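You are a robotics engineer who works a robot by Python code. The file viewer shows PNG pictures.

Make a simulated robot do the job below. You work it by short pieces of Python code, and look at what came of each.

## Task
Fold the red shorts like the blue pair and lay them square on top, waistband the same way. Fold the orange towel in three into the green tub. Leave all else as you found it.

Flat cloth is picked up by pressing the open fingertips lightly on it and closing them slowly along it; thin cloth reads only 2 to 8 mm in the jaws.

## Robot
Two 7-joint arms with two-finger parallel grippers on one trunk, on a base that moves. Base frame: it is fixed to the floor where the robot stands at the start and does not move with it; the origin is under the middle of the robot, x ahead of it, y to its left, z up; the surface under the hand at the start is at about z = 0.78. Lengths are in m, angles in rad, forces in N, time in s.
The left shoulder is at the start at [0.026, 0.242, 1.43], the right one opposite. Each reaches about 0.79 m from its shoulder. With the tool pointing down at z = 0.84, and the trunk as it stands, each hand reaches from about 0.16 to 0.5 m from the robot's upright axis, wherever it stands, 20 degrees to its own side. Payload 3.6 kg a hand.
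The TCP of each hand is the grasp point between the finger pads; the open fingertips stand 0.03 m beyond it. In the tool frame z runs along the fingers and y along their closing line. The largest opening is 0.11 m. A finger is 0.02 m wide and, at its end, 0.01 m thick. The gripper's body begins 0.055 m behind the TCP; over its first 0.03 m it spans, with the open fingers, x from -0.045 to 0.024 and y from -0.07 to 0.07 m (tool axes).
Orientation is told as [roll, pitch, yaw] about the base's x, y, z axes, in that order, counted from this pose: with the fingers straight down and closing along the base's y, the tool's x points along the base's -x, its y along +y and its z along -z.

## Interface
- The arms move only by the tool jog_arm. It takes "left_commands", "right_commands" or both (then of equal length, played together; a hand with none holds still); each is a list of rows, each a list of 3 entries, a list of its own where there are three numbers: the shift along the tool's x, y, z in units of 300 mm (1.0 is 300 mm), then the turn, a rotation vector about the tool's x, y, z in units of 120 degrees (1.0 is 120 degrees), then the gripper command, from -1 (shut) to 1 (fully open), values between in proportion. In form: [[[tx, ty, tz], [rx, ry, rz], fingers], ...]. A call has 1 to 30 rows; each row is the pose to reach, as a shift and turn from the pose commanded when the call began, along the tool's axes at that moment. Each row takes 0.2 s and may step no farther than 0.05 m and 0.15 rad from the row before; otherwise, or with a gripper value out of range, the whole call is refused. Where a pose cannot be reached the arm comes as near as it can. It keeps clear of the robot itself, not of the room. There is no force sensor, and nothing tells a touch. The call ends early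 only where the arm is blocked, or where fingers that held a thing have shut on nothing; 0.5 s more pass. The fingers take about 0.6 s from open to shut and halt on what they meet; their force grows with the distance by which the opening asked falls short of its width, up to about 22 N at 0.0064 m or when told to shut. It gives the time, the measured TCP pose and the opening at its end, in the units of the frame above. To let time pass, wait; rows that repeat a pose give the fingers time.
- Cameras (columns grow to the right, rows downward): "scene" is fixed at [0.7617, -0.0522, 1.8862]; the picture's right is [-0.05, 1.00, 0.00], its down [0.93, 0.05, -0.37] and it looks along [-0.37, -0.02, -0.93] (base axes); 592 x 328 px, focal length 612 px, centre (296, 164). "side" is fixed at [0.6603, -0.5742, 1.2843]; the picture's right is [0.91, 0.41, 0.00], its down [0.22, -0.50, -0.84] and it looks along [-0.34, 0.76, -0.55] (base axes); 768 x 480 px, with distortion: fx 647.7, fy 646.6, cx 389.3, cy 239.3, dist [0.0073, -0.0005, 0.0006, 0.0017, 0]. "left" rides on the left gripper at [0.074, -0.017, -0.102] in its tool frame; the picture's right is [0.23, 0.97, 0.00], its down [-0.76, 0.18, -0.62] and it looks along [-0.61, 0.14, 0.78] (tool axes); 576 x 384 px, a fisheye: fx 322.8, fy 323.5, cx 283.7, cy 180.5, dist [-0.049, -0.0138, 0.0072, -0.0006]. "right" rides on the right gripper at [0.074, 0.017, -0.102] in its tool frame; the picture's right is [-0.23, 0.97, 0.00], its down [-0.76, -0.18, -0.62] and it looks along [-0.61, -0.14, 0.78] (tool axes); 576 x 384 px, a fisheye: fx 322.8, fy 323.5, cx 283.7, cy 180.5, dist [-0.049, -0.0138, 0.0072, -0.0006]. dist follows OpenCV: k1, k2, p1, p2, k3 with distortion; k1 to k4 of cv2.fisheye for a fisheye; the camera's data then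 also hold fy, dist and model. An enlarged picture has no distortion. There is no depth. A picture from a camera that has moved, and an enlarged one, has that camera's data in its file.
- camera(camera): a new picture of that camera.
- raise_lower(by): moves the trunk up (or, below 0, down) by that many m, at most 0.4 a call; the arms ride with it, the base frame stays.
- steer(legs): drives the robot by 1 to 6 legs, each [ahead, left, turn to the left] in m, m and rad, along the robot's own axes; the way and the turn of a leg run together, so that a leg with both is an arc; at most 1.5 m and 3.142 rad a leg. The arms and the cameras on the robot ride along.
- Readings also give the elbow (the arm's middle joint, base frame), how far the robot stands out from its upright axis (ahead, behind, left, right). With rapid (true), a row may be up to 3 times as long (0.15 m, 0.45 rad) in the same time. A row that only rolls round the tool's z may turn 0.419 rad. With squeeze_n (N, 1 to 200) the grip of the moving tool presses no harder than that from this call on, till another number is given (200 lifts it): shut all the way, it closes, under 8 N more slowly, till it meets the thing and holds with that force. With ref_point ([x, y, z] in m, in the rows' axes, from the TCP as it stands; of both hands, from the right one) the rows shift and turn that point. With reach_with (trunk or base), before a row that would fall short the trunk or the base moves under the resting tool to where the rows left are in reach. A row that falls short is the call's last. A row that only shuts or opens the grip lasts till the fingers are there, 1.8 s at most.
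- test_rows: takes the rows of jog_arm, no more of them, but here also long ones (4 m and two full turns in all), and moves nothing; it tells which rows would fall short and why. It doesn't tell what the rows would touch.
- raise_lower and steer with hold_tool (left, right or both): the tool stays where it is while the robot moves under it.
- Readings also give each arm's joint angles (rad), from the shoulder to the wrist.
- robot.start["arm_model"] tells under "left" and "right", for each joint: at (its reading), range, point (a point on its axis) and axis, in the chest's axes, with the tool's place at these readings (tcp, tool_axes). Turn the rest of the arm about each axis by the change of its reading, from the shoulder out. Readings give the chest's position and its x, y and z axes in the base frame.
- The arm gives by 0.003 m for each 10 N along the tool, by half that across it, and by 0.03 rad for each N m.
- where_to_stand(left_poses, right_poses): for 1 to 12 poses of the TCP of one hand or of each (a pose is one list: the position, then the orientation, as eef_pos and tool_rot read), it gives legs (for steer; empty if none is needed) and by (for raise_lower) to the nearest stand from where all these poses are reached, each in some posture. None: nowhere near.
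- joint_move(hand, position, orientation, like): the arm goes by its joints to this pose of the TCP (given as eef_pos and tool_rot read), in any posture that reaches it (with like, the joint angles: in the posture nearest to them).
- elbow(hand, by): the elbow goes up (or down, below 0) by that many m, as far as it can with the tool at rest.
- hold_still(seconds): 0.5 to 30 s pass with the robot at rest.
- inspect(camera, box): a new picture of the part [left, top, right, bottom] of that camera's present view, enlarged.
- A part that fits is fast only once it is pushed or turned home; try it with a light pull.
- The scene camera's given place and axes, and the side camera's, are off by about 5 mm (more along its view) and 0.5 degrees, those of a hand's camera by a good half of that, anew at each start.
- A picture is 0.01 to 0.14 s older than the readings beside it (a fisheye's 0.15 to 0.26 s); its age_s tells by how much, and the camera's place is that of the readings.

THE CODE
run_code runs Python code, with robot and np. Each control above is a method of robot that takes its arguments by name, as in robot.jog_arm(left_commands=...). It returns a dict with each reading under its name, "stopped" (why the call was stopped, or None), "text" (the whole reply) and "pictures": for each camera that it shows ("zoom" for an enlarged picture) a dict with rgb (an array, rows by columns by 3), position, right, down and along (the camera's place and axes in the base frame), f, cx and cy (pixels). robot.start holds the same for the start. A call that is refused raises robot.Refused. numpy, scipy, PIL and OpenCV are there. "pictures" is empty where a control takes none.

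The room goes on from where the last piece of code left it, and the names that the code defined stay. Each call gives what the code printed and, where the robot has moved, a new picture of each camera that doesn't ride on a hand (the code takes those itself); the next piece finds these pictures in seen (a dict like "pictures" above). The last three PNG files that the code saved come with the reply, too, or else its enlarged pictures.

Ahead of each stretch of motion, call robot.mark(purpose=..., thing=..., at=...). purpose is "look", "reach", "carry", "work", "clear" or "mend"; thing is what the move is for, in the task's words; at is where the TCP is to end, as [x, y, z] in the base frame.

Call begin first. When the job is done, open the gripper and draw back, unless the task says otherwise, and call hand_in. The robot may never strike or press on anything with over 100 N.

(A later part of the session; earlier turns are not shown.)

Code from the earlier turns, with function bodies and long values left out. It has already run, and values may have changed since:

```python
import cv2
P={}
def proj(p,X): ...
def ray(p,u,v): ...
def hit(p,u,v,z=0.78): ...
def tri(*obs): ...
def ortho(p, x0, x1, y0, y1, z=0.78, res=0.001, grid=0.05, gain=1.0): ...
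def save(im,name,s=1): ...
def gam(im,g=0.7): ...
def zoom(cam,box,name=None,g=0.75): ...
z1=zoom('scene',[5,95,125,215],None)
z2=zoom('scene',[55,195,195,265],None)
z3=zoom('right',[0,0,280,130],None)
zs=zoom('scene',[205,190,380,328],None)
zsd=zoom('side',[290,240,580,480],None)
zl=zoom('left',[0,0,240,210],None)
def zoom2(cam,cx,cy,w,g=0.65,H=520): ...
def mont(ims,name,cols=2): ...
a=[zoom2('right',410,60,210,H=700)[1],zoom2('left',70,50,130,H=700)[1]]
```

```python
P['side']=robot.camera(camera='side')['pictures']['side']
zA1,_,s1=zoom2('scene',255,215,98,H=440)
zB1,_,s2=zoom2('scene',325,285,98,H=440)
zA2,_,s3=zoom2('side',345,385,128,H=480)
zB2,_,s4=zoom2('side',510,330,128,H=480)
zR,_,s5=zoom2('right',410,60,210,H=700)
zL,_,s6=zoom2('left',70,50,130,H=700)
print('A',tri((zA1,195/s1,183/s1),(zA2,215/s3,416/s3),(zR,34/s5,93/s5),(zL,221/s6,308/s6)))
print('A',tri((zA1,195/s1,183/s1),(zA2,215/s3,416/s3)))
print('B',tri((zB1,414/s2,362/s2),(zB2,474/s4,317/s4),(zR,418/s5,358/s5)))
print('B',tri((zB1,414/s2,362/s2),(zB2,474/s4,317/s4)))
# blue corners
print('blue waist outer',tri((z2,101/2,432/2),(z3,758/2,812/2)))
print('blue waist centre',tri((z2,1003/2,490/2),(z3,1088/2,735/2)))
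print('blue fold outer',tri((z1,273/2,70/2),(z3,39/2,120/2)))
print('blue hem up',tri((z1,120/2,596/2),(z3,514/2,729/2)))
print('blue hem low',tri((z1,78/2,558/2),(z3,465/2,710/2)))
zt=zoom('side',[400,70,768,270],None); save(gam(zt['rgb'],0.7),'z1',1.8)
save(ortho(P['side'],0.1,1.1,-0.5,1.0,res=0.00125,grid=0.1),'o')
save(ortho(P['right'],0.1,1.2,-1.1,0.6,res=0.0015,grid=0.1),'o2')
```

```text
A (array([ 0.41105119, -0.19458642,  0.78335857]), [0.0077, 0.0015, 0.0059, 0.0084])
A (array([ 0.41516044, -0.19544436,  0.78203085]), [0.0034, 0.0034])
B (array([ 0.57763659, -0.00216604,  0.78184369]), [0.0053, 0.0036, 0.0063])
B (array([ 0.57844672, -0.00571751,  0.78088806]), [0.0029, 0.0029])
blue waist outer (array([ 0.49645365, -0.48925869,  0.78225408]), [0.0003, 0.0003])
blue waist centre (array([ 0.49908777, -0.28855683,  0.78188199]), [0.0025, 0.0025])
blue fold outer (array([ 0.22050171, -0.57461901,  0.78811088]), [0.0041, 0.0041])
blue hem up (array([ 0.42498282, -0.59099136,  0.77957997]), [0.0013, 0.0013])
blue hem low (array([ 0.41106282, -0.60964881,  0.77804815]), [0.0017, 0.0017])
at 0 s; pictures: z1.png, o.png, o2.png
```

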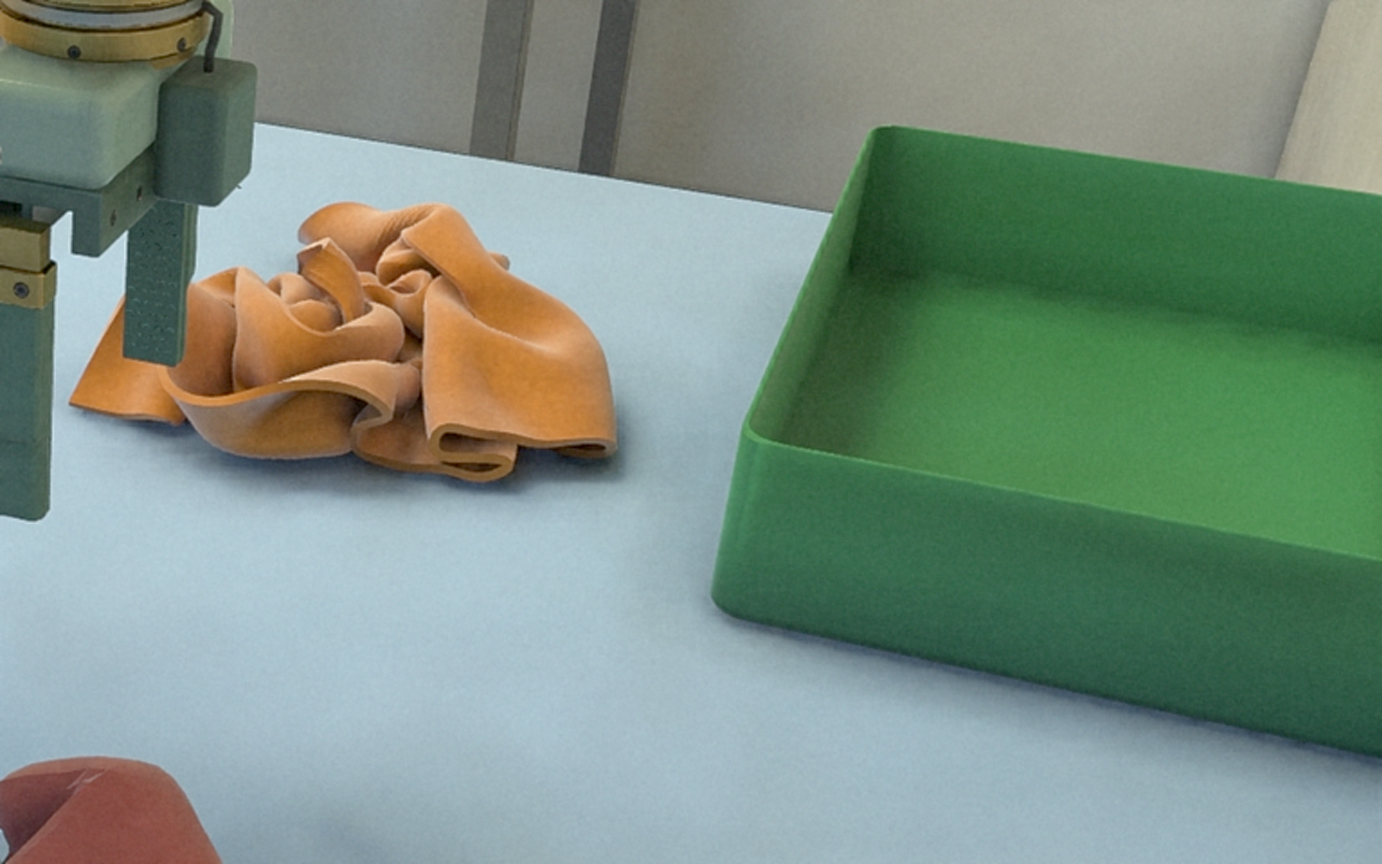

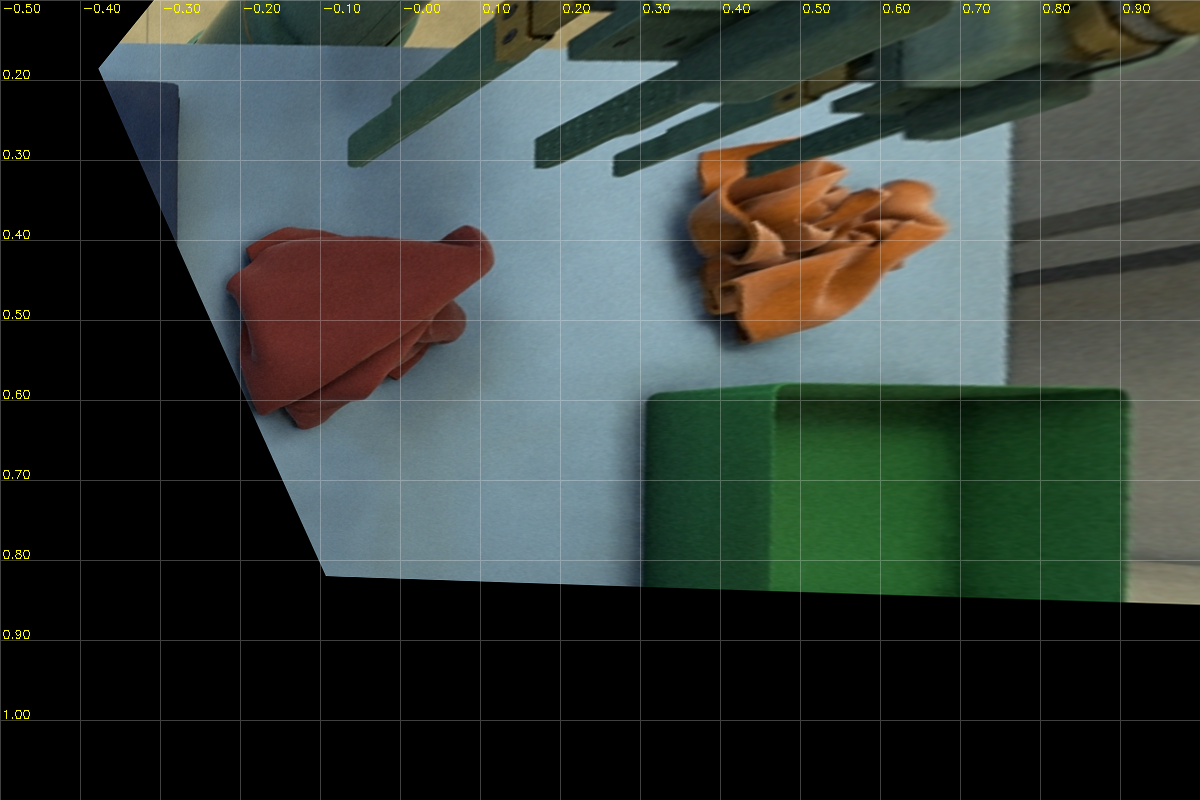

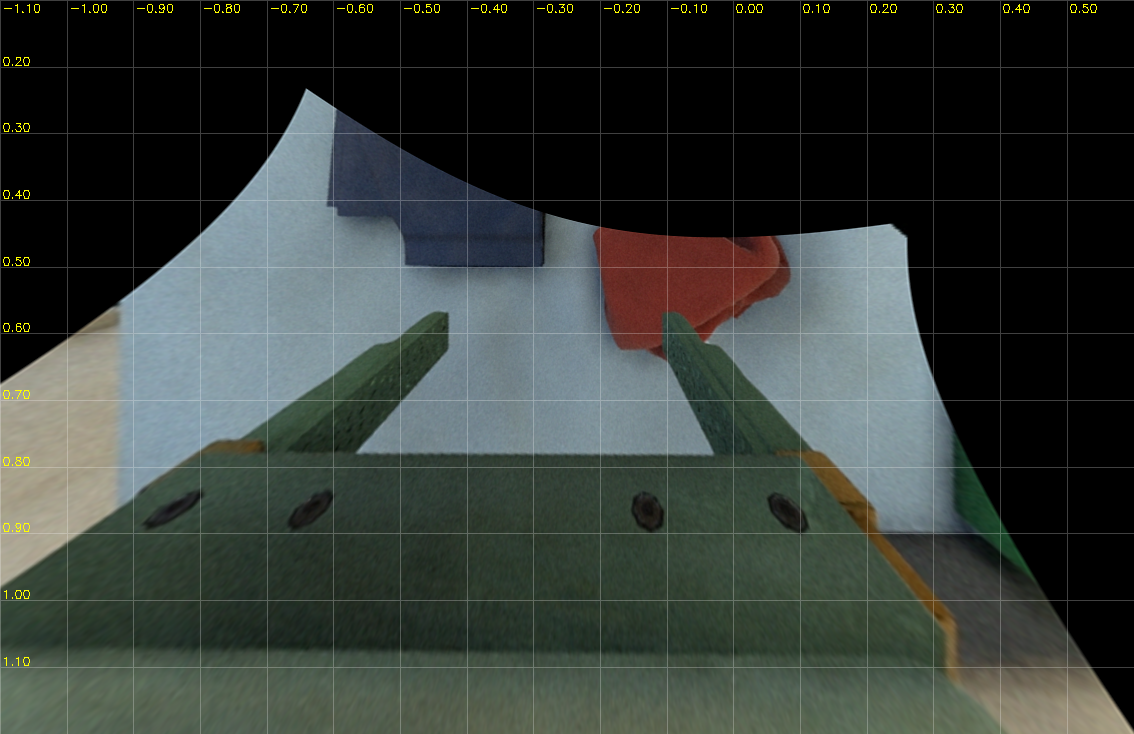

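```python
from scipy.spatial.transform import Rotation as Rot, Slerp
from scipy.optimize import least_squares
R0=np.diag([-1.,1,-1])
def rpy2R(r): return Rot.from_euler('xyz',r).as_matrix()@R0
def R2rpy(R): return Rot.from_matrix(R@R0).as_euler('xyz')
D=np.pi/180
def ori(yaw=0,tilt=0,lean=0,az=None):
    """yaw: closing line turned from +y; tilt: about the closing line, fingers point ahead; lean about the tool x. With az: tilt toward that azimuth instead"""
    if az is None:
        return (Rot.from_euler('z',yaw*D)*Rot.from_euler('y',-tilt*D)*Rot.from_euler('x',lean*D)).as_matrix()@R0
    ax=np.array([np.sin(az*D),-np.cos(az*D),0])
    return (Rot.from_rotvec(ax*tilt*D)*Rot.from_euler('z',yaw*D)).as_matrix()@R0
AM=robot.start['arm_model']
last=dict(robot.start)
def fk(h,q,full=False):
    m=AM[h]; R=np.eye(3); t=np.zeros(3); pts=[]
    for i in range(7):
        a=np.array(m['axis'][i]); a=a/np.linalg.norm(a); p=np.array(m['point'][i])
        pts.append(R@p+t)
        Ri=Rot.from_rotvec(a*(q[i]-m['at'][i])).as_matrix()
        t=t+R@(p-Ri@p); R=R@Ri
    p=R@np.array(m['tcp'])+t; Rt=R@np.array(m['tool_axes']).T
    return (p,Rt,pts) if full else (p,Rt)
def chest(r=None):
    r=r or last
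    return np.array(r['chest position']),np.array(r['chest axes']).T
def ik(h,p,R,q0=None,dc=(0,0,0),tries=1):
    c,C=chest(); c=c+np.array(dc)
    pc=C.T@(np.array(p)-c); Rc=C.T@R
    rng=np.array(AM[h]['range']); lo=rng[:,0]+0.03; hi=rng[:,1]-0.03
    q0=np.clip(np.array(last[h+'_joint angles'] if q0 is None else q0),lo+1e-3,hi-1e-3)
    best=None
    for k in range(tries):
        qs=q0 if k==0 else np.random.uniform(lo,hi)
        def f(q):
            a,b=fk(h,q); return np.r_[(a-pc),0.2*Rot.from_matrix(b@Rc.T).as_rotvec(),0.002*(q-q0)]
        s=least_squares(f,qs,bounds=(lo,hi),max_nfev=60)
        e=np.linalg.norm(s.fun[:6])
        if best is None or e<best[1]-1e-3: best=(s.x,e)
        if e<0.002: break
    return best
for h in('left','right'):
    p,R,pts=fk(h,AM[h]['at'],True)
    print(h,[round(np.linalg.norm(pts[i]-pts[j]),3) for i,j in((1,3),(3,5))],np.linalg.norm(pts[5]-p))
B=np.array([0.555,-0.005,0.805])
for dz in(-0.15,-0.2,-0.25,-0.3):
    for h,yaw,tilt in(('left',48,0),('left',-132,0),('left',-42,20),('left',-42,30),('right',48,15),('right',48,25),('left',0,25)):
        q,e=ik(h,B,ori(yaw,tilt),dc=(0,0,dz))
        print(dz,h,yaw,tilt,round(e,4),q.round(2))
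print(robot.where_to_stand(left_poses=[list(B)+list(R2rpy(ori(48,0)))])['text'])
print(robot.where_to_stand(left_poses=[list(B)+list(R2rpy(ori(-42,25)))])['text'])
zP1,_,s1=zoom2('scene',315,220,98,H=440);zP2,_,s2=zoom2('side',440,285,128,H=480)
print('peak',tri((zP1,(1210-794)/s1,135/s1),(zP2,(905-768)/s2,110/s2)))
```

```text
left [np.float64(0.313), np.float64(0.289)] 0.19002318279620514
right [np.float64(0.313), np.float64(0.289)] 0.18995541582171327
-0.15 left 48 0 0.0363 [ 0.99 -0.34 -0.56  0.2   0.66 -1.28  1.67]
-0.15 left -132 0 0.0364 [ 1.   -0.32 -0.72  0.2   0.81 -1.27 -1.46]
-0.15 left -42 20 0.0004 [ 0.86 -0.26 -0.51  0.38  0.64 -1.07 -0.05]
-0.15 left -42 30 0.0001 [ 0.69 -0.15 -0.55  0.7   0.67 -1.01 -0.06]
-0.15 right 48 15 0.0054 [ 0.95 -0.37  0.37  0.2   2.45  1.08  2.25]
-0.15 right 48 25 0.0001 [ 0.73 -0.37  0.19  0.59  2.72  1.14  2.08]
-0.15 left 0 25 0.0002 [ 0.78 -0.28 -0.65  0.52  0.28 -1.11  1.01]
-0.2 left 48 0 0.0201 [ 1.07 -0.36 -0.49  0.2   0.68 -1.44  1.72]
-0.2 left -132 0 0.0203 [ 1.07 -0.35 -0.59  0.2   0.78 -1.43 -1.41]
-0.2 left -42 20 0.0001 [ 0.77 -0.19 -0.51  0.78  0.7  -1.4   0.14]
-0.2 left -42 30 0.0001 [ 0.65 -0.12 -0.53  0.97  0.7  -1.26  0.08]
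-0.2 right 48 15 0.0001 [ 0.8  -0.37  0.02  0.65  2.58  1.49  2.13]
-0.2 right 48 25 0.0001 [ 0.65 -0.37  0.05  0.89  2.68  1.42  2.04]
-0.2 left 0 25 0.0001 [ 0.7  -0.24 -0.59  0.84  0.34 -1.4   1.05]
-0.25 left 48 0 0.0072 [ 1.15 -0.37 -0.47  0.21  0.76 -1.6   1.78]
-0.25 left -132 0 0.0074 [ 1.15 -0.37 -0.48  0.21  0.77 -1.6  -1.36]
-0.25 left -42 20 0.0001 [ 0.76 -0.18 -0.48  0.97  0.76 -1.63  0.25]
-0.25 left -42 30 0.0 [ 0.65 -0.11 -0.5   1.14  0.75 -1.47  0.19]
-0.25 right 48 15 0.0001 [ 0.77 -0.37 -0.05  0.87  2.51  1.74  2.04]
-0.25 right 48 25 0.0 [ 0.64 -0.37 -0.02  1.07  2.62  1.64  2.  ]
-0.25 left 0 25 0.0 [ 0.69 -0.24 -0.54  1.03  0.41 -1.63  1.09]
-0.3 left 48 0 0.0002 [ 1.13 -0.37 -0.31  0.42  0.72 -1.89  1.91]
-0.3 left -132 0 0.0004 [ 1.14 -0.34 -0.47  0.42  0.89 -1.88 -1.2 ]
-0.3 left -42 20 0.0 [ 0.78 -0.19 -0.43  1.1   0.83 -1.84  0.35]
-0.3 left -42 30 0.0 [ 0.68 -0.12 -0.46  1.26  0.81 -1.67  0.28]
-0.3 right 48 15 0.0 [ 0.79 -0.37 -0.09  1.01  2.44  1.96  1.96]
-0.3 right 48 25 0.0 [ 0.67 -0.37 -0.06  1.19  2.55  1.84  1.95]
-0.3 left 0 25 0.0 [ 0.71 -0.27 -0.49  1.16  0.47 -1.82  1.12]
legs: [[0.075, 0.0, 0.0]]
by: -0.3
legs: []
by: -0.3
peak (array([ 0.43245738, -0.0317935 ,  0.86655268]), [0.0029, 0.0029])
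at 0 s; pictures: scene, side, 033_zoom.png, 034_zoom.png
```

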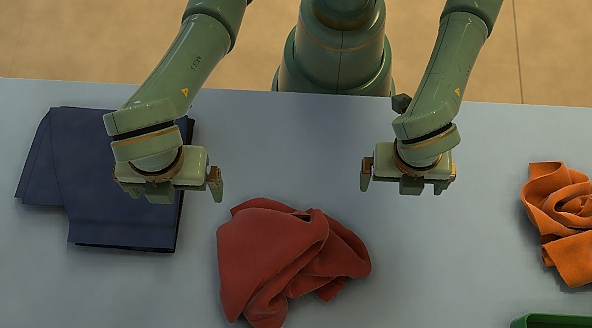

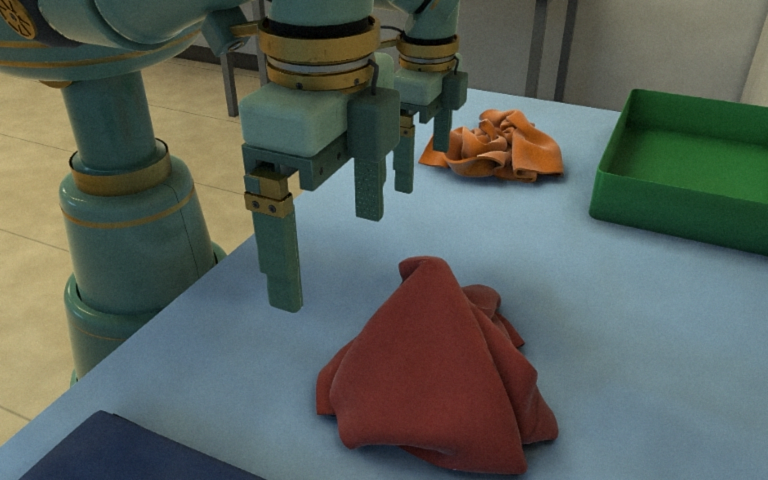

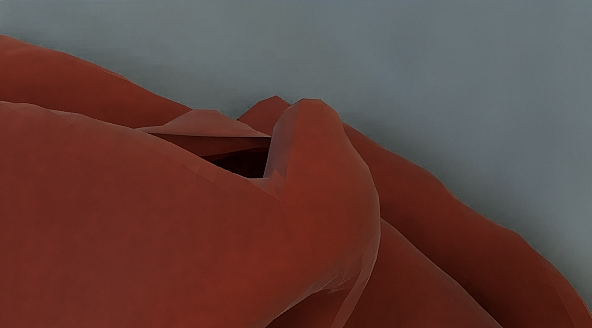

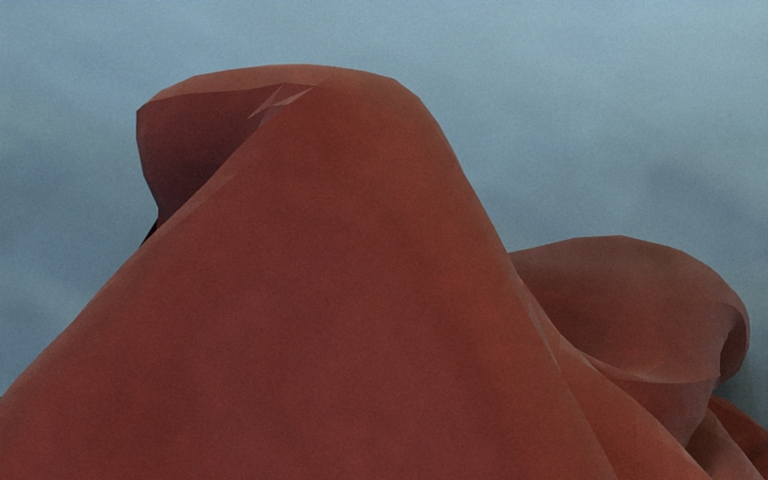

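```python
cmd={h:[np.array(last[h+'_eef_pos']),rpy2R(last[h+'_tool_rot']),1.0] for h in('left','right')}
def G(w): return float(np.clip(w/0.11*2-1,-1,1))
def meas(h): return np.array(last[h+'_eef_pos']),rpy2R(last[h+'_tool_rot'])
def upd(r,show=True):
    global last
    last={**last,**{k:v for k,v in r.items() if k not in('pictures',)}}
    if show:
        print('t',r.get('time_s'),'stopped',r.get('stopped'),'base',r.get('robot x, y, heading'),'chest',r.get('chest position'))
        for h in('left','right'):
            p,R=meas(h)
            print(' ',h,p,'rot',np.round(np.array(last[h+'_tool_rot'])/D,1),'gap',last[h+'_finger_gap'],'err mm',np.round((p-cmd[h][0])*1000,1),'deg',round(Rot.from_matrix(R@cmd[h][1].T).magnitude()/D,1),'q',np.round(last[h+'_joint angles'],2),'elb',last[h+'_elbow'])
def sync(hs=('left','right')):
    for h in hs: cmd[h][0],cmd[h][1]=meas(h)
def path(h,wps,n,smooth=True,ease=True,ts=None):
    """wps: list of (pos,R,grip); None keeps. n rows along a smooth curve through them"""
    pts=[cmd[h][0]];Rs=[cmd[h][1]];gs=[cmd[h][2]]
    for w in wps:
        pts.append(pts[-1] if w[0] is None else np.array(w[0],float)); Rs.append(Rs[-1] if w[1] is None else w[1]); gs.append(gs[-1] if w[2] is None else w[2])
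    pts=np.array(pts)
    if ts is None:
        seg=[max(np.linalg.norm(pts[i+1]-pts[i])/0.05,Rot.from_matrix(Rs[i+1]@Rs[i].T).magnitude()/0.15,0.3) for i in range(len(pts)-1)]
        s=np.r_[0,np.cumsum(seg)]
    else: s=np.r_[0,ts]
    s=s/s[-1]
    t=np.arange(1,n+1)/n
    if ease: t=t-0.35*np.sin(2*np.pi*t)/(2*np.pi)
    t=np.clip(t,0,1); t[-1]=1
    from scipy.interpolate import PchipInterpolator
    Pp=PchipInterpolator(s,pts)(t) if smooth else np.stack([np.interp(t,s,pts[:,k]) for k in range(3)],1)
    RR=Slerp(s,Rot.from_matrix(np.array(Rs)))(t).as_matrix()
    gg=np.interp(t,s,gs)
    return [(Pp[i],RR[i],float(gg[i])) for i in range(n)]
def rows(h,poses):
    p0,Rc,_=cmd[h]
    return [[list(map(float,Rc.T@(p-p0)/0.3)),list(map(float,Rot.from_matrix(Rc.T@R).as_rotvec()/(120*D))),float(g)] for p,R,g in poses]
def steps(h,poses):
    pp=[cmd[h]]+list(poses)
    return max(np.linalg.norm(pp[i+1][0]-pp[i][0]) for i in range(len(poses))),max(Rot.from_matrix(pp[i+1][1]@pp[i][1].T).magnitude() for i in range(len(poses)))
def plan(L=None,R=None,n=None,vmax=0.047,wmax=0.14,tl=None,tr=None,**kw):
    for n_ in ([n] if n else range(1,200)):
        out={}
        if L: out['left']=path('left',L,n_,ts=tl,**kw)
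        if R: out['right']=path('right',R,n_,ts=tr,**kw)
        if n or all(steps(h,p)[0]<=vmax and steps(h,p)[1]<=wmax for h,p in out.items()): return out
def test(pl):
    n=len(next(iter(pl.values())))
    idx=np.unique(np.linspace(0,n-1,min(n,30)).round().astype(int))
    r=robot.test_rows(**{h+'_commands':rows(h,[p[i] for i in idx]) for h,p in pl.items()})
    print(n,'rows:',r['text']); return r
def run(pl,show=True,**kw):
    n=len(next(iter(pl.values()))); k=int(np.ceil(n/30)); m=int(np.ceil(n/k))
    for a in range(0,n,m):
        r=robot.jog_arm(**{h+'_commands':rows(h,p[a:a+m]) for h,p in pl.items()},**kw)
        for h,p in pl.items(): cmd[h]=list(p[a:a+m][-1])
        upd(r,show and (a+m>=n or bool(r['stopped'])))
        if r['stopped']:
            print('STOP',r['text']); break
    return r
def join(*pls):
    return {h:sum([list(p[h]) for p in pls],[]) for h in pls[0]}
zB=zoom2('scene',325,285,98)[0]
o=ortho(zB,0.49,0.61,-0.10,0.08,z=0.782,res=0.0002,grid=0.01); save(gam(o),'o')
```

```text
at 0 s; pictures: o.png
```

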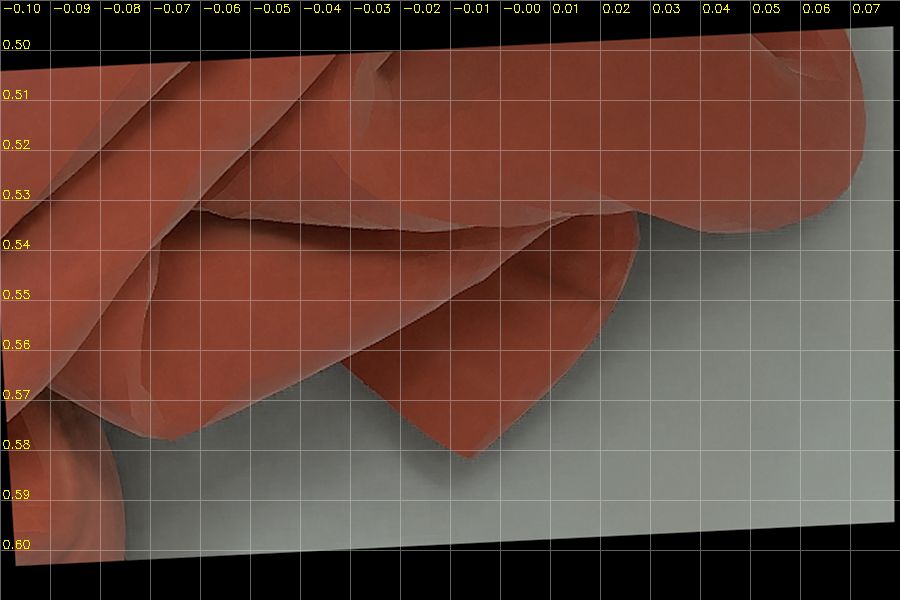

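```python
def chk(h,p,R,dc=(0,0,0),q0=None,tries=1,name=''):
    q,e=ik(h,p,R,q0=q0,dc=dc,tries=tries)
    c,C=chest(); el=C@fk(h,q,True)[2][3]+c+np.array(dc)
    print(name,h,np.round(p,3),'err',round(e,4),'q',q.round(2),'elbow',el.round(2)); return q
dc=(0,0,-0.25)
chk('right',cmd['right'][0],cmd['right'][1],dc)
chk('left',cmd['left'][0],cmd['left'][1],dc)
q=chk('left',[0.562,-0.004,0.805],ori(20,15),dc)
q=chk('left',[0.55,-0.004,0.9],ori(20,15),dc,q)
q=chk('left',[0.52,0.0,1.1],ori(10,50),dc,q)
q=chk('left',[0.50,0.0,1.3],ori(0,80),dc,q)
q=chk('left',[0.50,0.0,1.45],ori(0,90),dc,q)
for yaw,t in((0,45),(0,55),(30,45)):
    chk('left',[0.63,0.18,0.80],ori(yaw,t),dc)
for y in(0.1,0.0,-0.1): chk('left',[0.62,y,0.80],ori(0,45,az=-20),dc)
for y in(0.2,0.1,0.0): chk('right',[0.24,y,0.81],ori(0,0),dc,tries=3)
```

```text
right [ 0.466 -0.24   1.057] err 0.0883 q [ 0.99 -0.37  0.45  1.57  1.05  2.83  1.29] elbow [ 0.28 -0.14  1.04]
 left [0.398 0.095 0.95 ] err 0.0001 q [ 1.15  0.46 -1.17  1.88  2.12 -2.35  2.16] elbow [0.29 0.36 1.07]
 left [ 0.562 -0.004  0.805] err 0.0001 q [ 0.9  -0.35 -0.44  0.64  0.44 -1.68  1.41] elbow [0.27 0.12 1.02]
 left [ 0.55  -0.004  0.9  ] err 0.0 q [ 0.87 -0.37 -0.36  1.01  0.6  -2.17  1.58] elbow [0.26 0.12 1.01]
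 left [0.52 0.   1.1 ] err 0.0 q [ 0.84 -0.36 -0.56  1.69  0.47 -2.43  1.5 ] elbow [0.25 0.12 1.  ]
 left [0.5 0.  1.3] err 0.0 q [ 1.18 -0.25 -0.63  1.86  0.47 -2.27  1.33] elbow [0.31 0.15 1.08]
 left [0.5  0.   1.45] err 0.0 q [ 1.57 -0.26 -0.54  1.6   0.5  -2.13  1.25] elbow [0.32 0.15 1.2 ]
 left [0.63 0.18 0.8 ] err 0.0 q [ 0.61  0.14 -0.46  1.16  0.34 -1.09  0.75] elbow [0.22 0.27 0.94]
 left [0.63 0.18 0.8 ] err 0.0001 q [ 0.55  0.18 -0.52  1.2   0.13 -0.87  0.84] elbow [0.2  0.28 0.93]
 left [0.63 0.18 0.8 ] err 0.0001 q [ 0.73  0.   -0.56  0.94  0.06 -1.37  1.5 ] elbow [0.25 0.23 0.96]
 left [0.62 0.1  0.8 ] err 0.0 q [ 0.6   0.02 -0.39  1.14  0.51 -1.04  0.62] elbow [0.22 0.24 0.93]
 left [0.62 0.   0.8 ] err 0.0001 q [ 0.7  -0.15 -0.54  0.92  0.32 -0.95  0.83] elbow [0.24 0.18 0.96]
 left [ 0.62 -0.1   0.8 ] err 0.0036 q [ 1.05 -0.37 -1.27  0.3   0.61 -0.62  1.19] elbow [0.27 0.1  1.04]
 right [0.24 0.2  0.81] err 0.0086 q [ 0.89 -0.37 -1.58  1.3   1.52 -1.95  2.29] elbow [ 0.24 -0.1   1.  ]
 right [0.24 0.1  0.81] err 0.0 q [ 0.09 -0.37 -0.89  1.69  1.77  2.73  2.81] elbow [ 0.06 -0.11  0.9 ]
 right [0.24 0.   0.81] err 0.0 q [-0.18 -0.37 -0.62  2.02  1.49  2.74  2.34] elbow [-0.01 -0.11  0.9 ]
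at 0 s; pictures: none, as the robot has not moved
```

```python
robot.mark(purpose='reach',thing='red shorts, waistband corner',at=[0.562,-0.004,0.81])
pl=plan(L=[([0.50,0.03,0.95],ori(15,15),G(0.055))],R=[([0.41,-0.28,1.24],ori(10,65),G(0.09))])
r=test(pl)
```

```text
11 rows: right hand would fall short: row 10, 11 (row 10: the arm would meet the robot's body; short by 0.013 m and 0.07 rad; another posture of the arm reaches the last pose; with reach_with the robot looks for a place from which the rows are in reach)
at 0 s; pictures: scene, side
```

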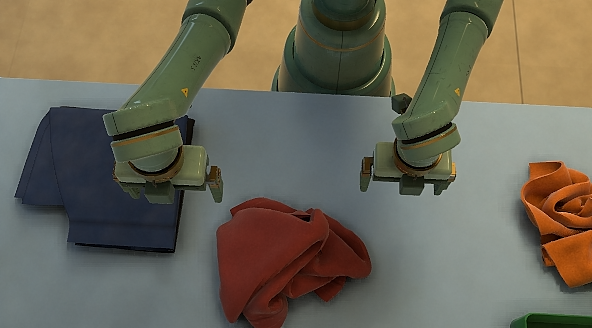

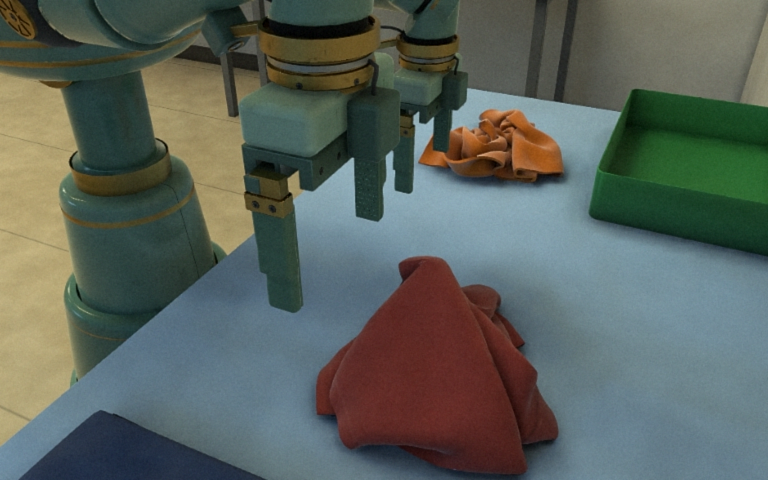

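```python
def ok(r): return 'short' not in r['text'].split('\n')[0]
pl=plan(L=[([0.50,0.03,0.95],ori(15,15),G(0.055))],R=[([0.47,-0.32,1.23],ori(0,62),G(0.09))])
r=test(pl)
print(r.keys())
if ok(r):
    run(pl)
    r=robot.raise_lower(by=-0.25,hold_tool='left'); upd(r); sync(['right']); print(r['text'])
```

```text
11 rows: every row is in reach
dict_keys(['stopped', 'text', 'every row is in reach', 'pictures'])
t 2.6 stopped None base [0.0027, -0.0013, -0.002] chest [0.0064, -0.0002, 1.4303]
  left [0.5002 0.0304 0.9503] rot [  0.2 -15.1  15.1] gap 0.055 err mm [0.2 0.4 0.3] deg 0.3 q [ 0.57 -0.22 -0.5   0.9   0.35 -1.56  1.29] elb [0.2049, 0.159, 1.1871]
  right [ 0.4703 -0.3204  1.23  ] rot [  0.3 -62.1  -0.2] gap 0.0899 err mm [ 0.3 -0.4  0. ] deg 0.2 q [ 0.21 -0.14  0.38  2.27  2.85  1.67  2.25] elb [0.1128, -0.2091, 1.131]
t 3.7 stopped None base [0.0027, -0.0013, -0.002] chest [0.0081, -0.0001, 1.4086]
  left [0.5003 0.0301 0.9502] rot [  0.1 -15.1  15. ] gap 0.055 err mm [0.3 0.1 0.2] deg 0.2 q [ 0.55 -0.23 -0.47  1.01  0.37 -1.67  1.3 ] elb [0.2011, 0.1582, 1.1608]
  right [ 0.4697 -0.3202  1.2088] rot [  0.2 -62.1  -0.2] gap 0.0899 err mm [ -0.3  -0.2 -21.2] deg 0.1 q [ 0.21 -0.14  0.38  2.28  2.85  1.67  2.25] elb [0.113, -0.208, 1.1091]
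time_s: 3.7
left_eef_pos: [0.5003, 0.0301, 0.9502]
left_tool_rot: [0.002, -0.264, 0.262]
left_finger_gap: 0.055
left_joint angles: [0.546, -0.227, -0.471, 1.012, 0.37, -1.669, 1.3]
left_elbow: [0.2011, 0.1582, 1.1608]
left hand out of reach, approached as far as the arm can: row 1
right_eef_pos: [0.4697, -0.3202, 1.2088]
right_tool_rot: [0.003, -1.084, -0.003]
right_finger_gap: 0.0899
right_joint angles: [0.213, -0.141, 0.384, 2.276, 2.85, 1.674, 2.246]
right_elbow: [0.113, -0.208, 1.1091]
trunk travel left (down, up): [-0.522, 0.241]
robot x, y, heading: [0.0027, -0.0013, -0.002]
stands out: [0.53, 0.27, 0.3, 0.38]
chest position: [0.0081, -0.0001, 1.4086]
chest axes: [[0.9998, 0.0, -0.0217], [0.0, 1.0, 0.0001], [0.0217, -0.0001, 0.9998]]
at 4 s; pictures: scene, side
```

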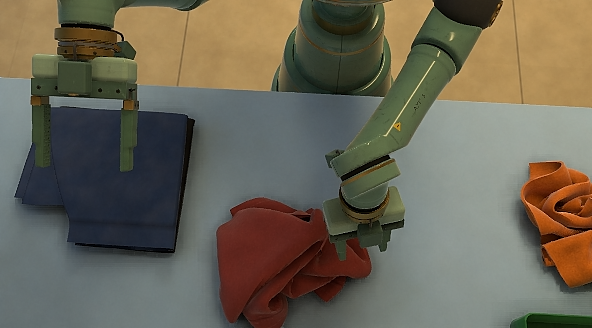

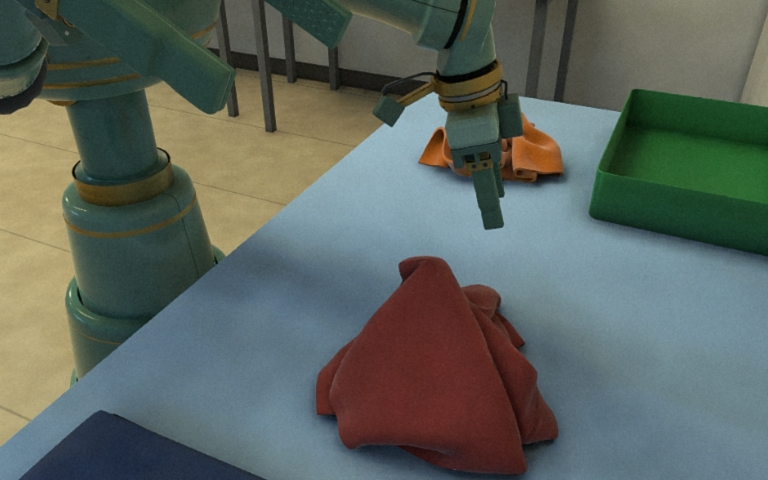

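```python
ps=seen['side']; im=gam(ps['rgb']).copy()
for z in np.arange(0.5,1.2,0.1):
    for rad,col in((0.10,(255,255,0)),(0.15,(255,0,0))):
        a=np.linspace(0,2*np.pi,60); X=np.stack([rad*np.cos(a)+0.003,rad*np.sin(a),np.full(60,z)],1)
        uv=proj(ps,X); cv2.polylines(im,[uv.astype(np.int32)],True,col,1)
    u,v=proj(ps,np.array([0,0,z])); cv2.putText(im,f'{z:.1f}',(int(u),int(v)),0,0.4,(255,255,255),1)
save(im,'z1',1.6)
P['left']=robot.camera(camera='left')['pictures']['left']; save(gam(P['left']['rgb']),'left',2)
zb=zoom('scene',[0,85,215,275],'zb',0.6)
save(gam(ortho(zb,0.19,0.54,-0.65,-0.25,z=0.79,res=0.0004,grid=0.05),0.6),'zb')
```

```text
at 4 s; pictures: z1.png, left.png, zb.png
```

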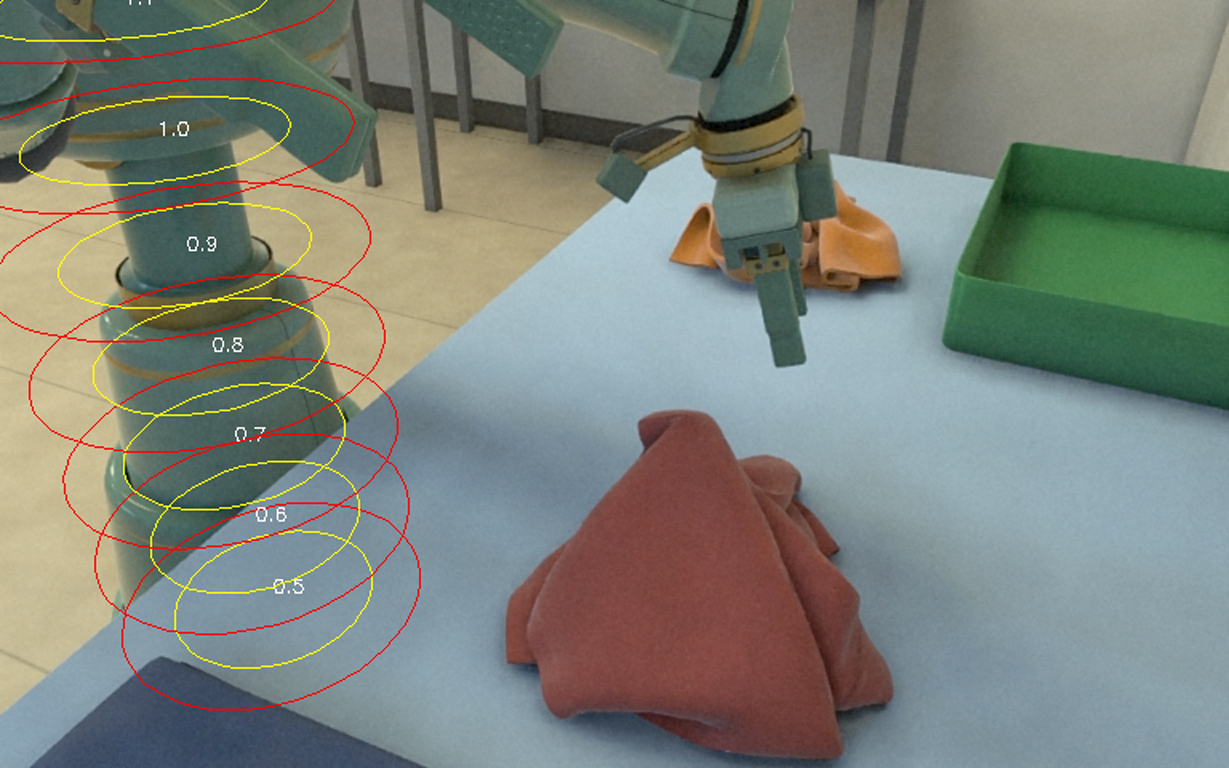

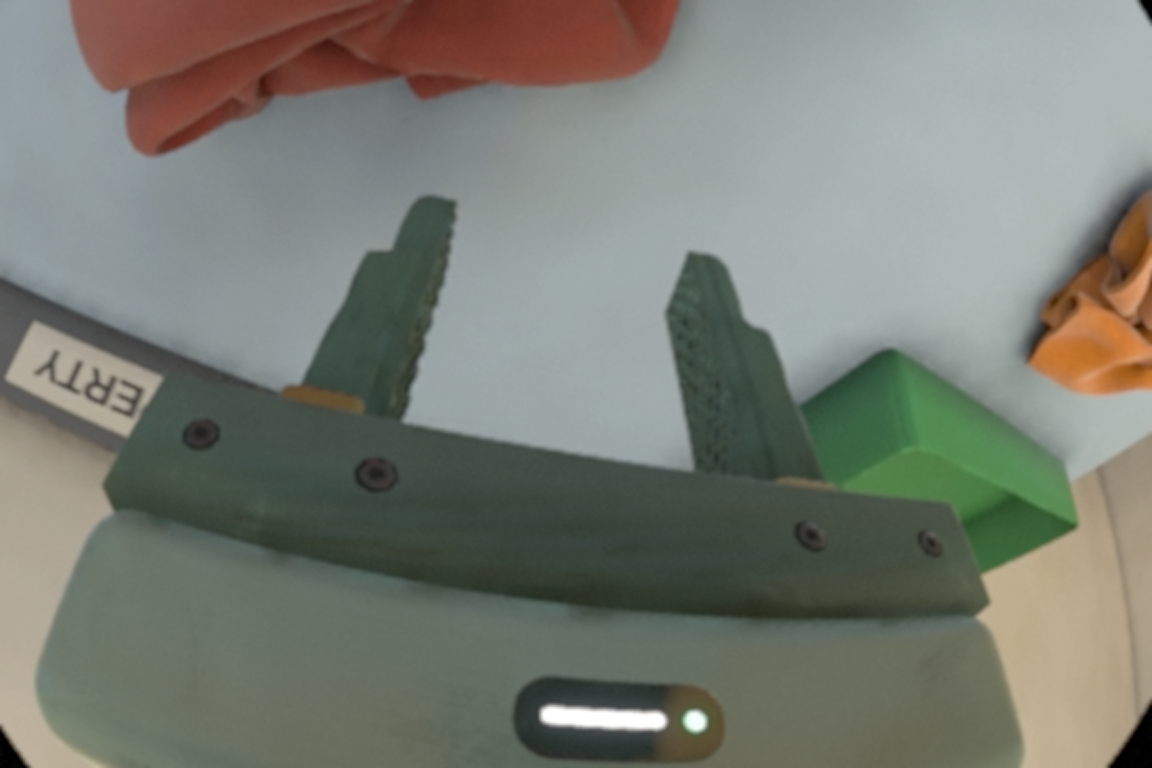

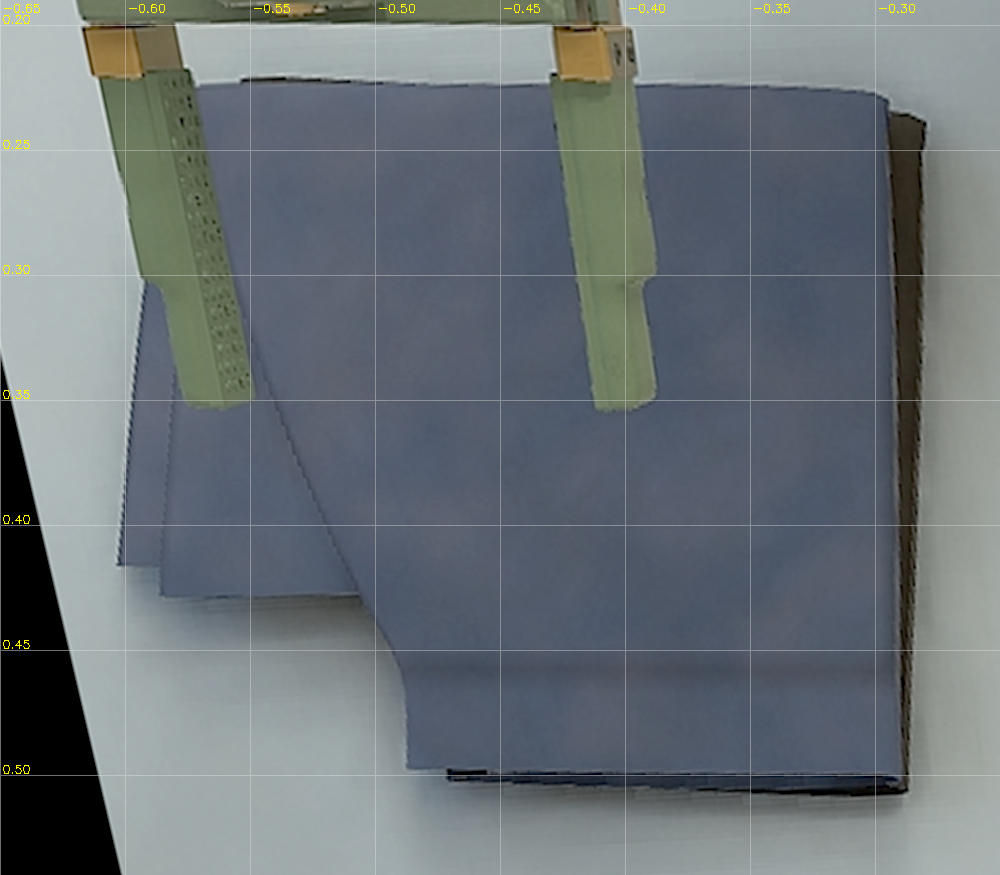

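```python
pl=plan(L=[([0.50,0.03,0.95+0.23],None,None)]); r=test(pl)
pl=plan(L=[([0.555,0.0,0.88+0.23],ori(20,15),None)]); r=test(pl)
pl=plan(L=[([0.50,0.03,1.10],None,None),([0.555,0.0,0.88+0.23],ori(20,15),None),([0.562,-0.004,0.80+0.23],ori(20,15),None)]); r=test(pl)
z=zoom('left',[0,120,130,250],'z1')
```

```text
7 rows: every row is in reach
5 rows: every row is in reach
10 rows: every row is in reach
at 4 s; pictures: scene, side, z1.png
```

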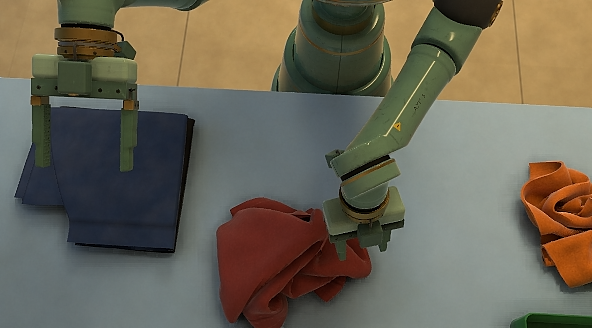

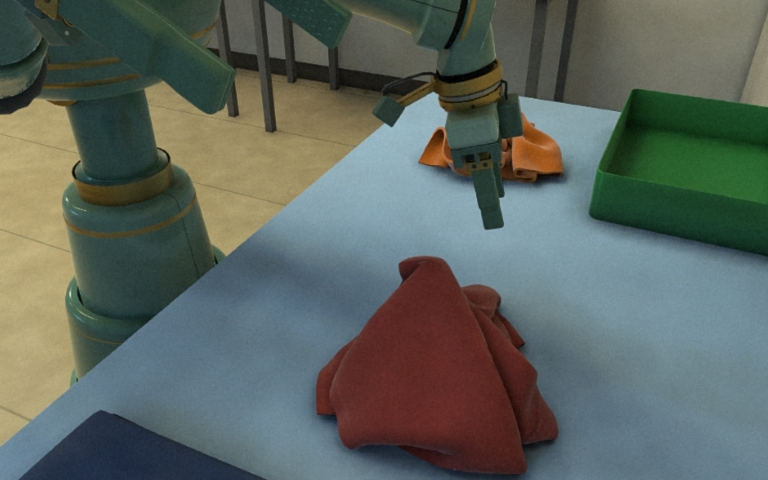

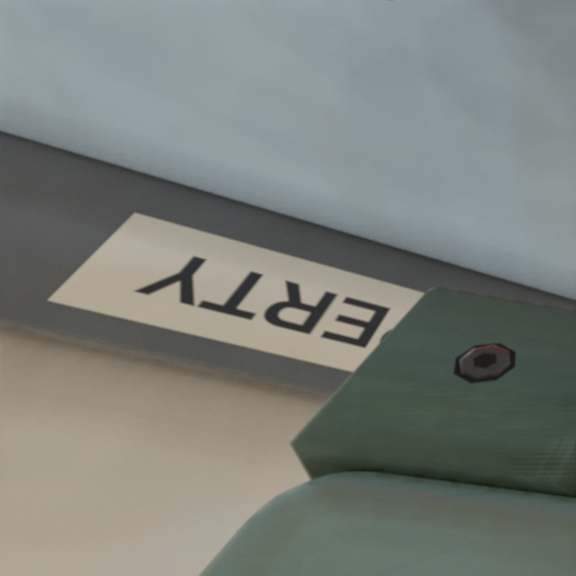

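```python
r=robot.raise_lower(by=-0.228,hold_tool='left'); upd(r); sync(['right']); print([l for l in r['text'].split('\n') if ':' not in l or 'reach' in l or 'chest' in l or 'stands' in l])
```

```text
t 4.4 stopped None base [0.0027, -0.0013, -0.002] chest [0.0082, -0.0, 1.4086]
  left [0.5004 0.0302 0.95  ] rot [  0.1 -15.1  15. ] gap 0.055 err mm [0.4 0.2 0. ] deg 0.2 q [ 0.55 -0.23 -0.47  1.01  0.37 -1.67  1.3 ] elb [0.2011, 0.1582, 1.1608]
  right [ 0.4698 -0.3197  1.2061] rot [  0.2 -62.1  -0.2] gap 0.0899 err mm [ 0.1  0.5 -2.7] deg 0.0 q [ 0.21 -0.15  0.39  2.27  2.86  1.66  2.24] elb [0.1121, -0.2072, 1.1091]
['left hand out of reach, approached as far as the arm can: row 1', 'stands out: [0.53, 0.27, 0.31, 0.38]', 'chest position: [0.0082, -0.0, 1.4086]', 'chest axes: [[0.9998, 0.0, -0.0217], [0.0, 1.0, 0.0001], [0.0217, -0.0001, 0.9998]]']
at 4 s; pictures: scene, side
```

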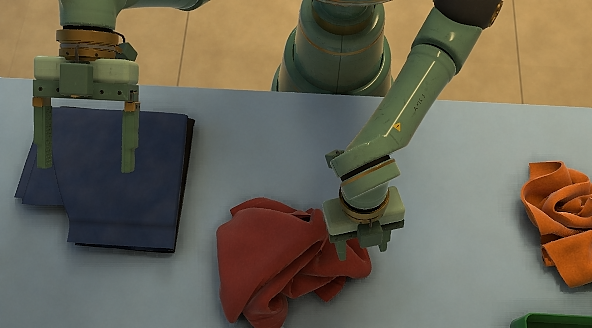

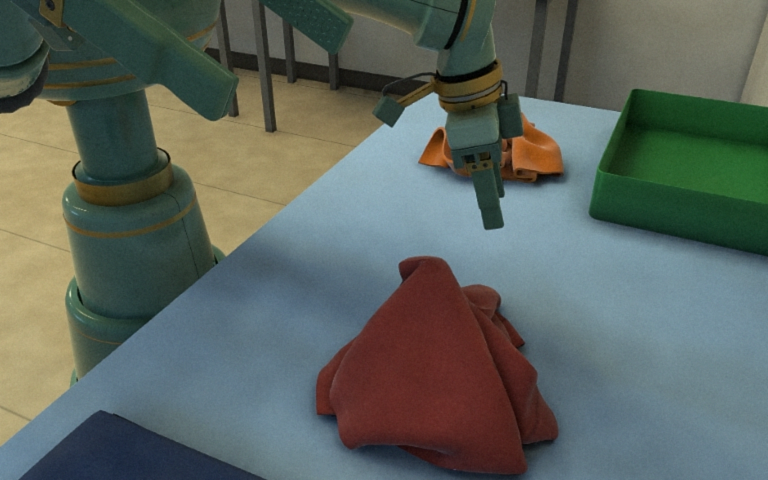

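```python
sync(['right'])
pl=plan(L=[([0.553,0.0,0.885+0.228],ori(20,15),None)]); r=test(pl)
if ok(r):
    run(pl)
    r=robot.raise_lower(by=-0.228); upd(r); sync(); print([l for l in r['text'].split('\n') if ':' not in l or 'reach' in l or 'chest' in l or 'stands' in l])
    P['left']=robot.camera(camera='left')['pictures']['left']; save(gam(P['left']['rgb']),'left',2)
```

```text
5 rows: every row is in reach
t 5.7 stopped None base [0.0027, -0.0013, -0.002] chest [0.0085, -0.0001, 1.4067]
  left [ 5.5260e-01 -1.0000e-03  1.1132e+00] rot [  0.2 -15.   20.1] gap 0.055 err mm [-0.4 -1.   0.2] deg 0.3 q [ 0.91 -0.27 -0.54  1.    0.78 -2.14  1.67] elb [0.273, 0.143, 1.238]
  right [ 0.4698 -0.3198  1.2064] rot [  0.1 -62.1  -0.1] gap 0.0899 err mm [ 0.  -0.1  0.3] deg 0.0 q [ 0.21 -0.14  0.38  2.28  2.85  1.67  2.24] elb [0.113, -0.208, 1.1071]
t 9.1 stopped None base [0.0027, -0.0013, -0.002] chest [0.0558, -0.0, 1.1793]
  left [ 5.531e-01 -5.000e-04  8.857e-01] rot [  0. -15.  20.] gap 0.055 err mm [ 1.000e-01 -5.000e-01 -2.273e+02] deg 0.0 q [ 0.89 -0.24 -0.59  1.29  0.92 -2.4   1.87] elb [0.2942, 0.1519, 0.9711]
  right [ 0.4792 -0.3206  0.9518] rot [ -0.2 -58.4   0.2] gap 0.0899 err mm [   9.4   -0.9 -254.3] deg 3.7 q [ 0.22 -0.14  0.4   2.36  2.86  1.71  2.23] elb [0.1228, -0.208, 0.8689]
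['stands out: [0.59, 0.27, 0.31, 0.38]', 'chest position: [0.0558, -0.0, 1.1793]', 'chest axes: [[0.988, 0.0, -0.1545], [0.0, 1.0, 0.0001], [0.1545, -0.0001, 0.988]]']
at 9 s; pictures: scene, side, left.png
```

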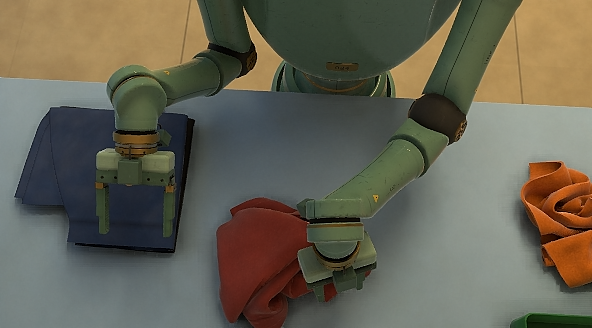

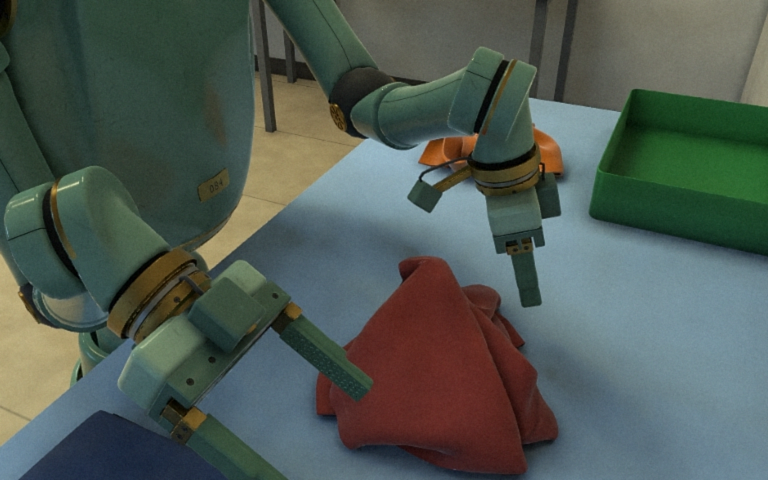

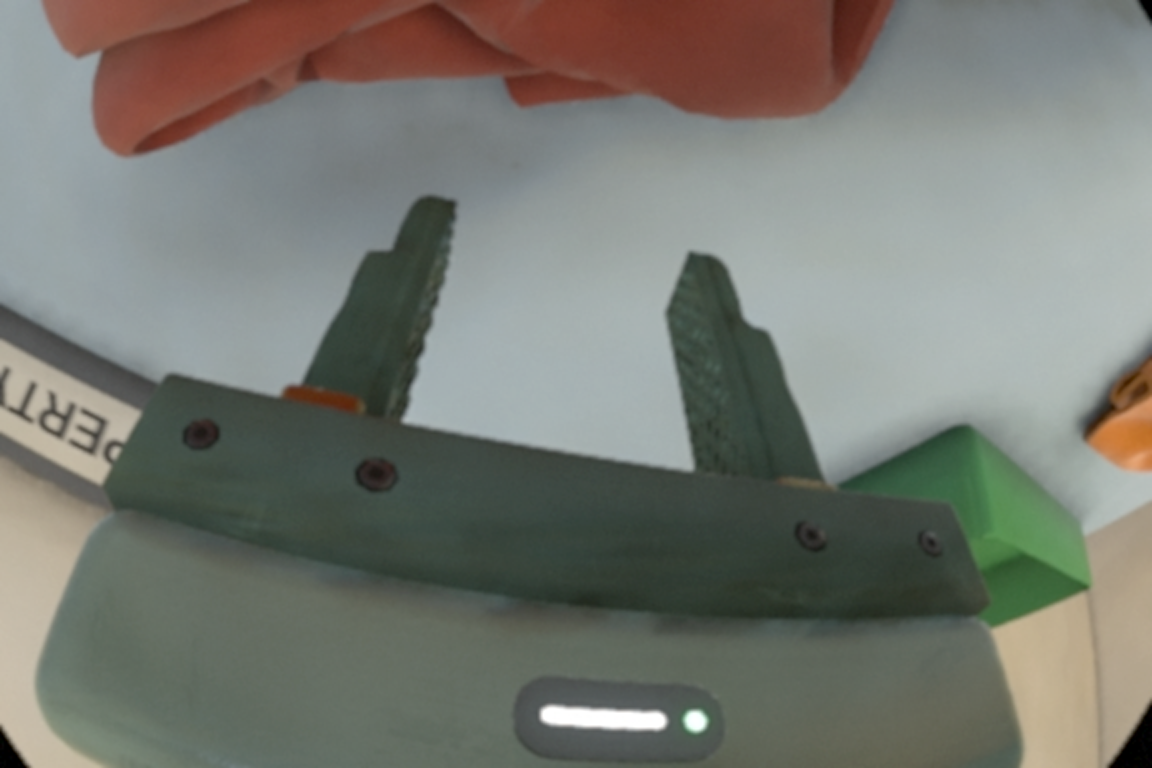

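```python
np.set_printoptions(suppress=True,precision=4,linewidth=160)
def tips(h,pR=None,gap=None):
    p,R=pR or meas(h); g=(last[h+'_finger_gap'] if gap is None else gap)/2
    return np.array([p+R@np.array([x,s*(g+y),0.03]) for s in(1,-1) for x,y in((0.01,0),(-0.01,0),(-0.01,0.01),(0.01,0.01))])
def over(z,s,im,pts,col=(255,255,0),poly=4):
    uv=proj(z,np.array(pts))*s
    if poly:
        for k in range(0,len(uv),poly): cv2.polylines(im,[uv[k:k+poly].round().astype(np.int32)],True,col,1)
    else:
        for u,v in uv: cv2.drawMarker(im,(int(round(u)),int(round(v))),col,cv2.MARKER_CROSS,14,1)
    return im
def zat(cam,X,w,H=520,g=0.65):
    p=robot.camera(camera=cam)['pictures'][cam]; u,v=proj(p,np.array(X))
    return zoom2(cam,u,v,w,g,H)
Bt=np.array([0.579,-0.005,0.781])
ims=[];Z={}
for cam,X,w in(('side',[0.565,0,0.825],140),('scene',[0.56,0,0.84],100),('left',[0.565,0,0.82],230)):
    z,im,s=zat(cam,X,w,H=560); Z[cam]=(z,s)
    over(z,s,im,tips('left')); over(z,s,im,[Bt],(0,255,0),0); ims.append(im)
mont(ims,'z1')
```

```text
at 9 s; pictures: none, as the robot has not moved
```

```python
import os; print(os.listdir('.')[-10:]); print([i.shape for i in ims])
mont(ims,'ov1')
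```

```text
['z1.png', 'printed.txt', 'zr.png', 'left.png', 'o2.png', 'pics', 'z2.png', 'o.png', 'zb.png', 'right.png']
[(560, 896, 3), (560, 1011, 3), (560, 560, 3)]
at 9 s; pictures: none, as the robot has not moved
```

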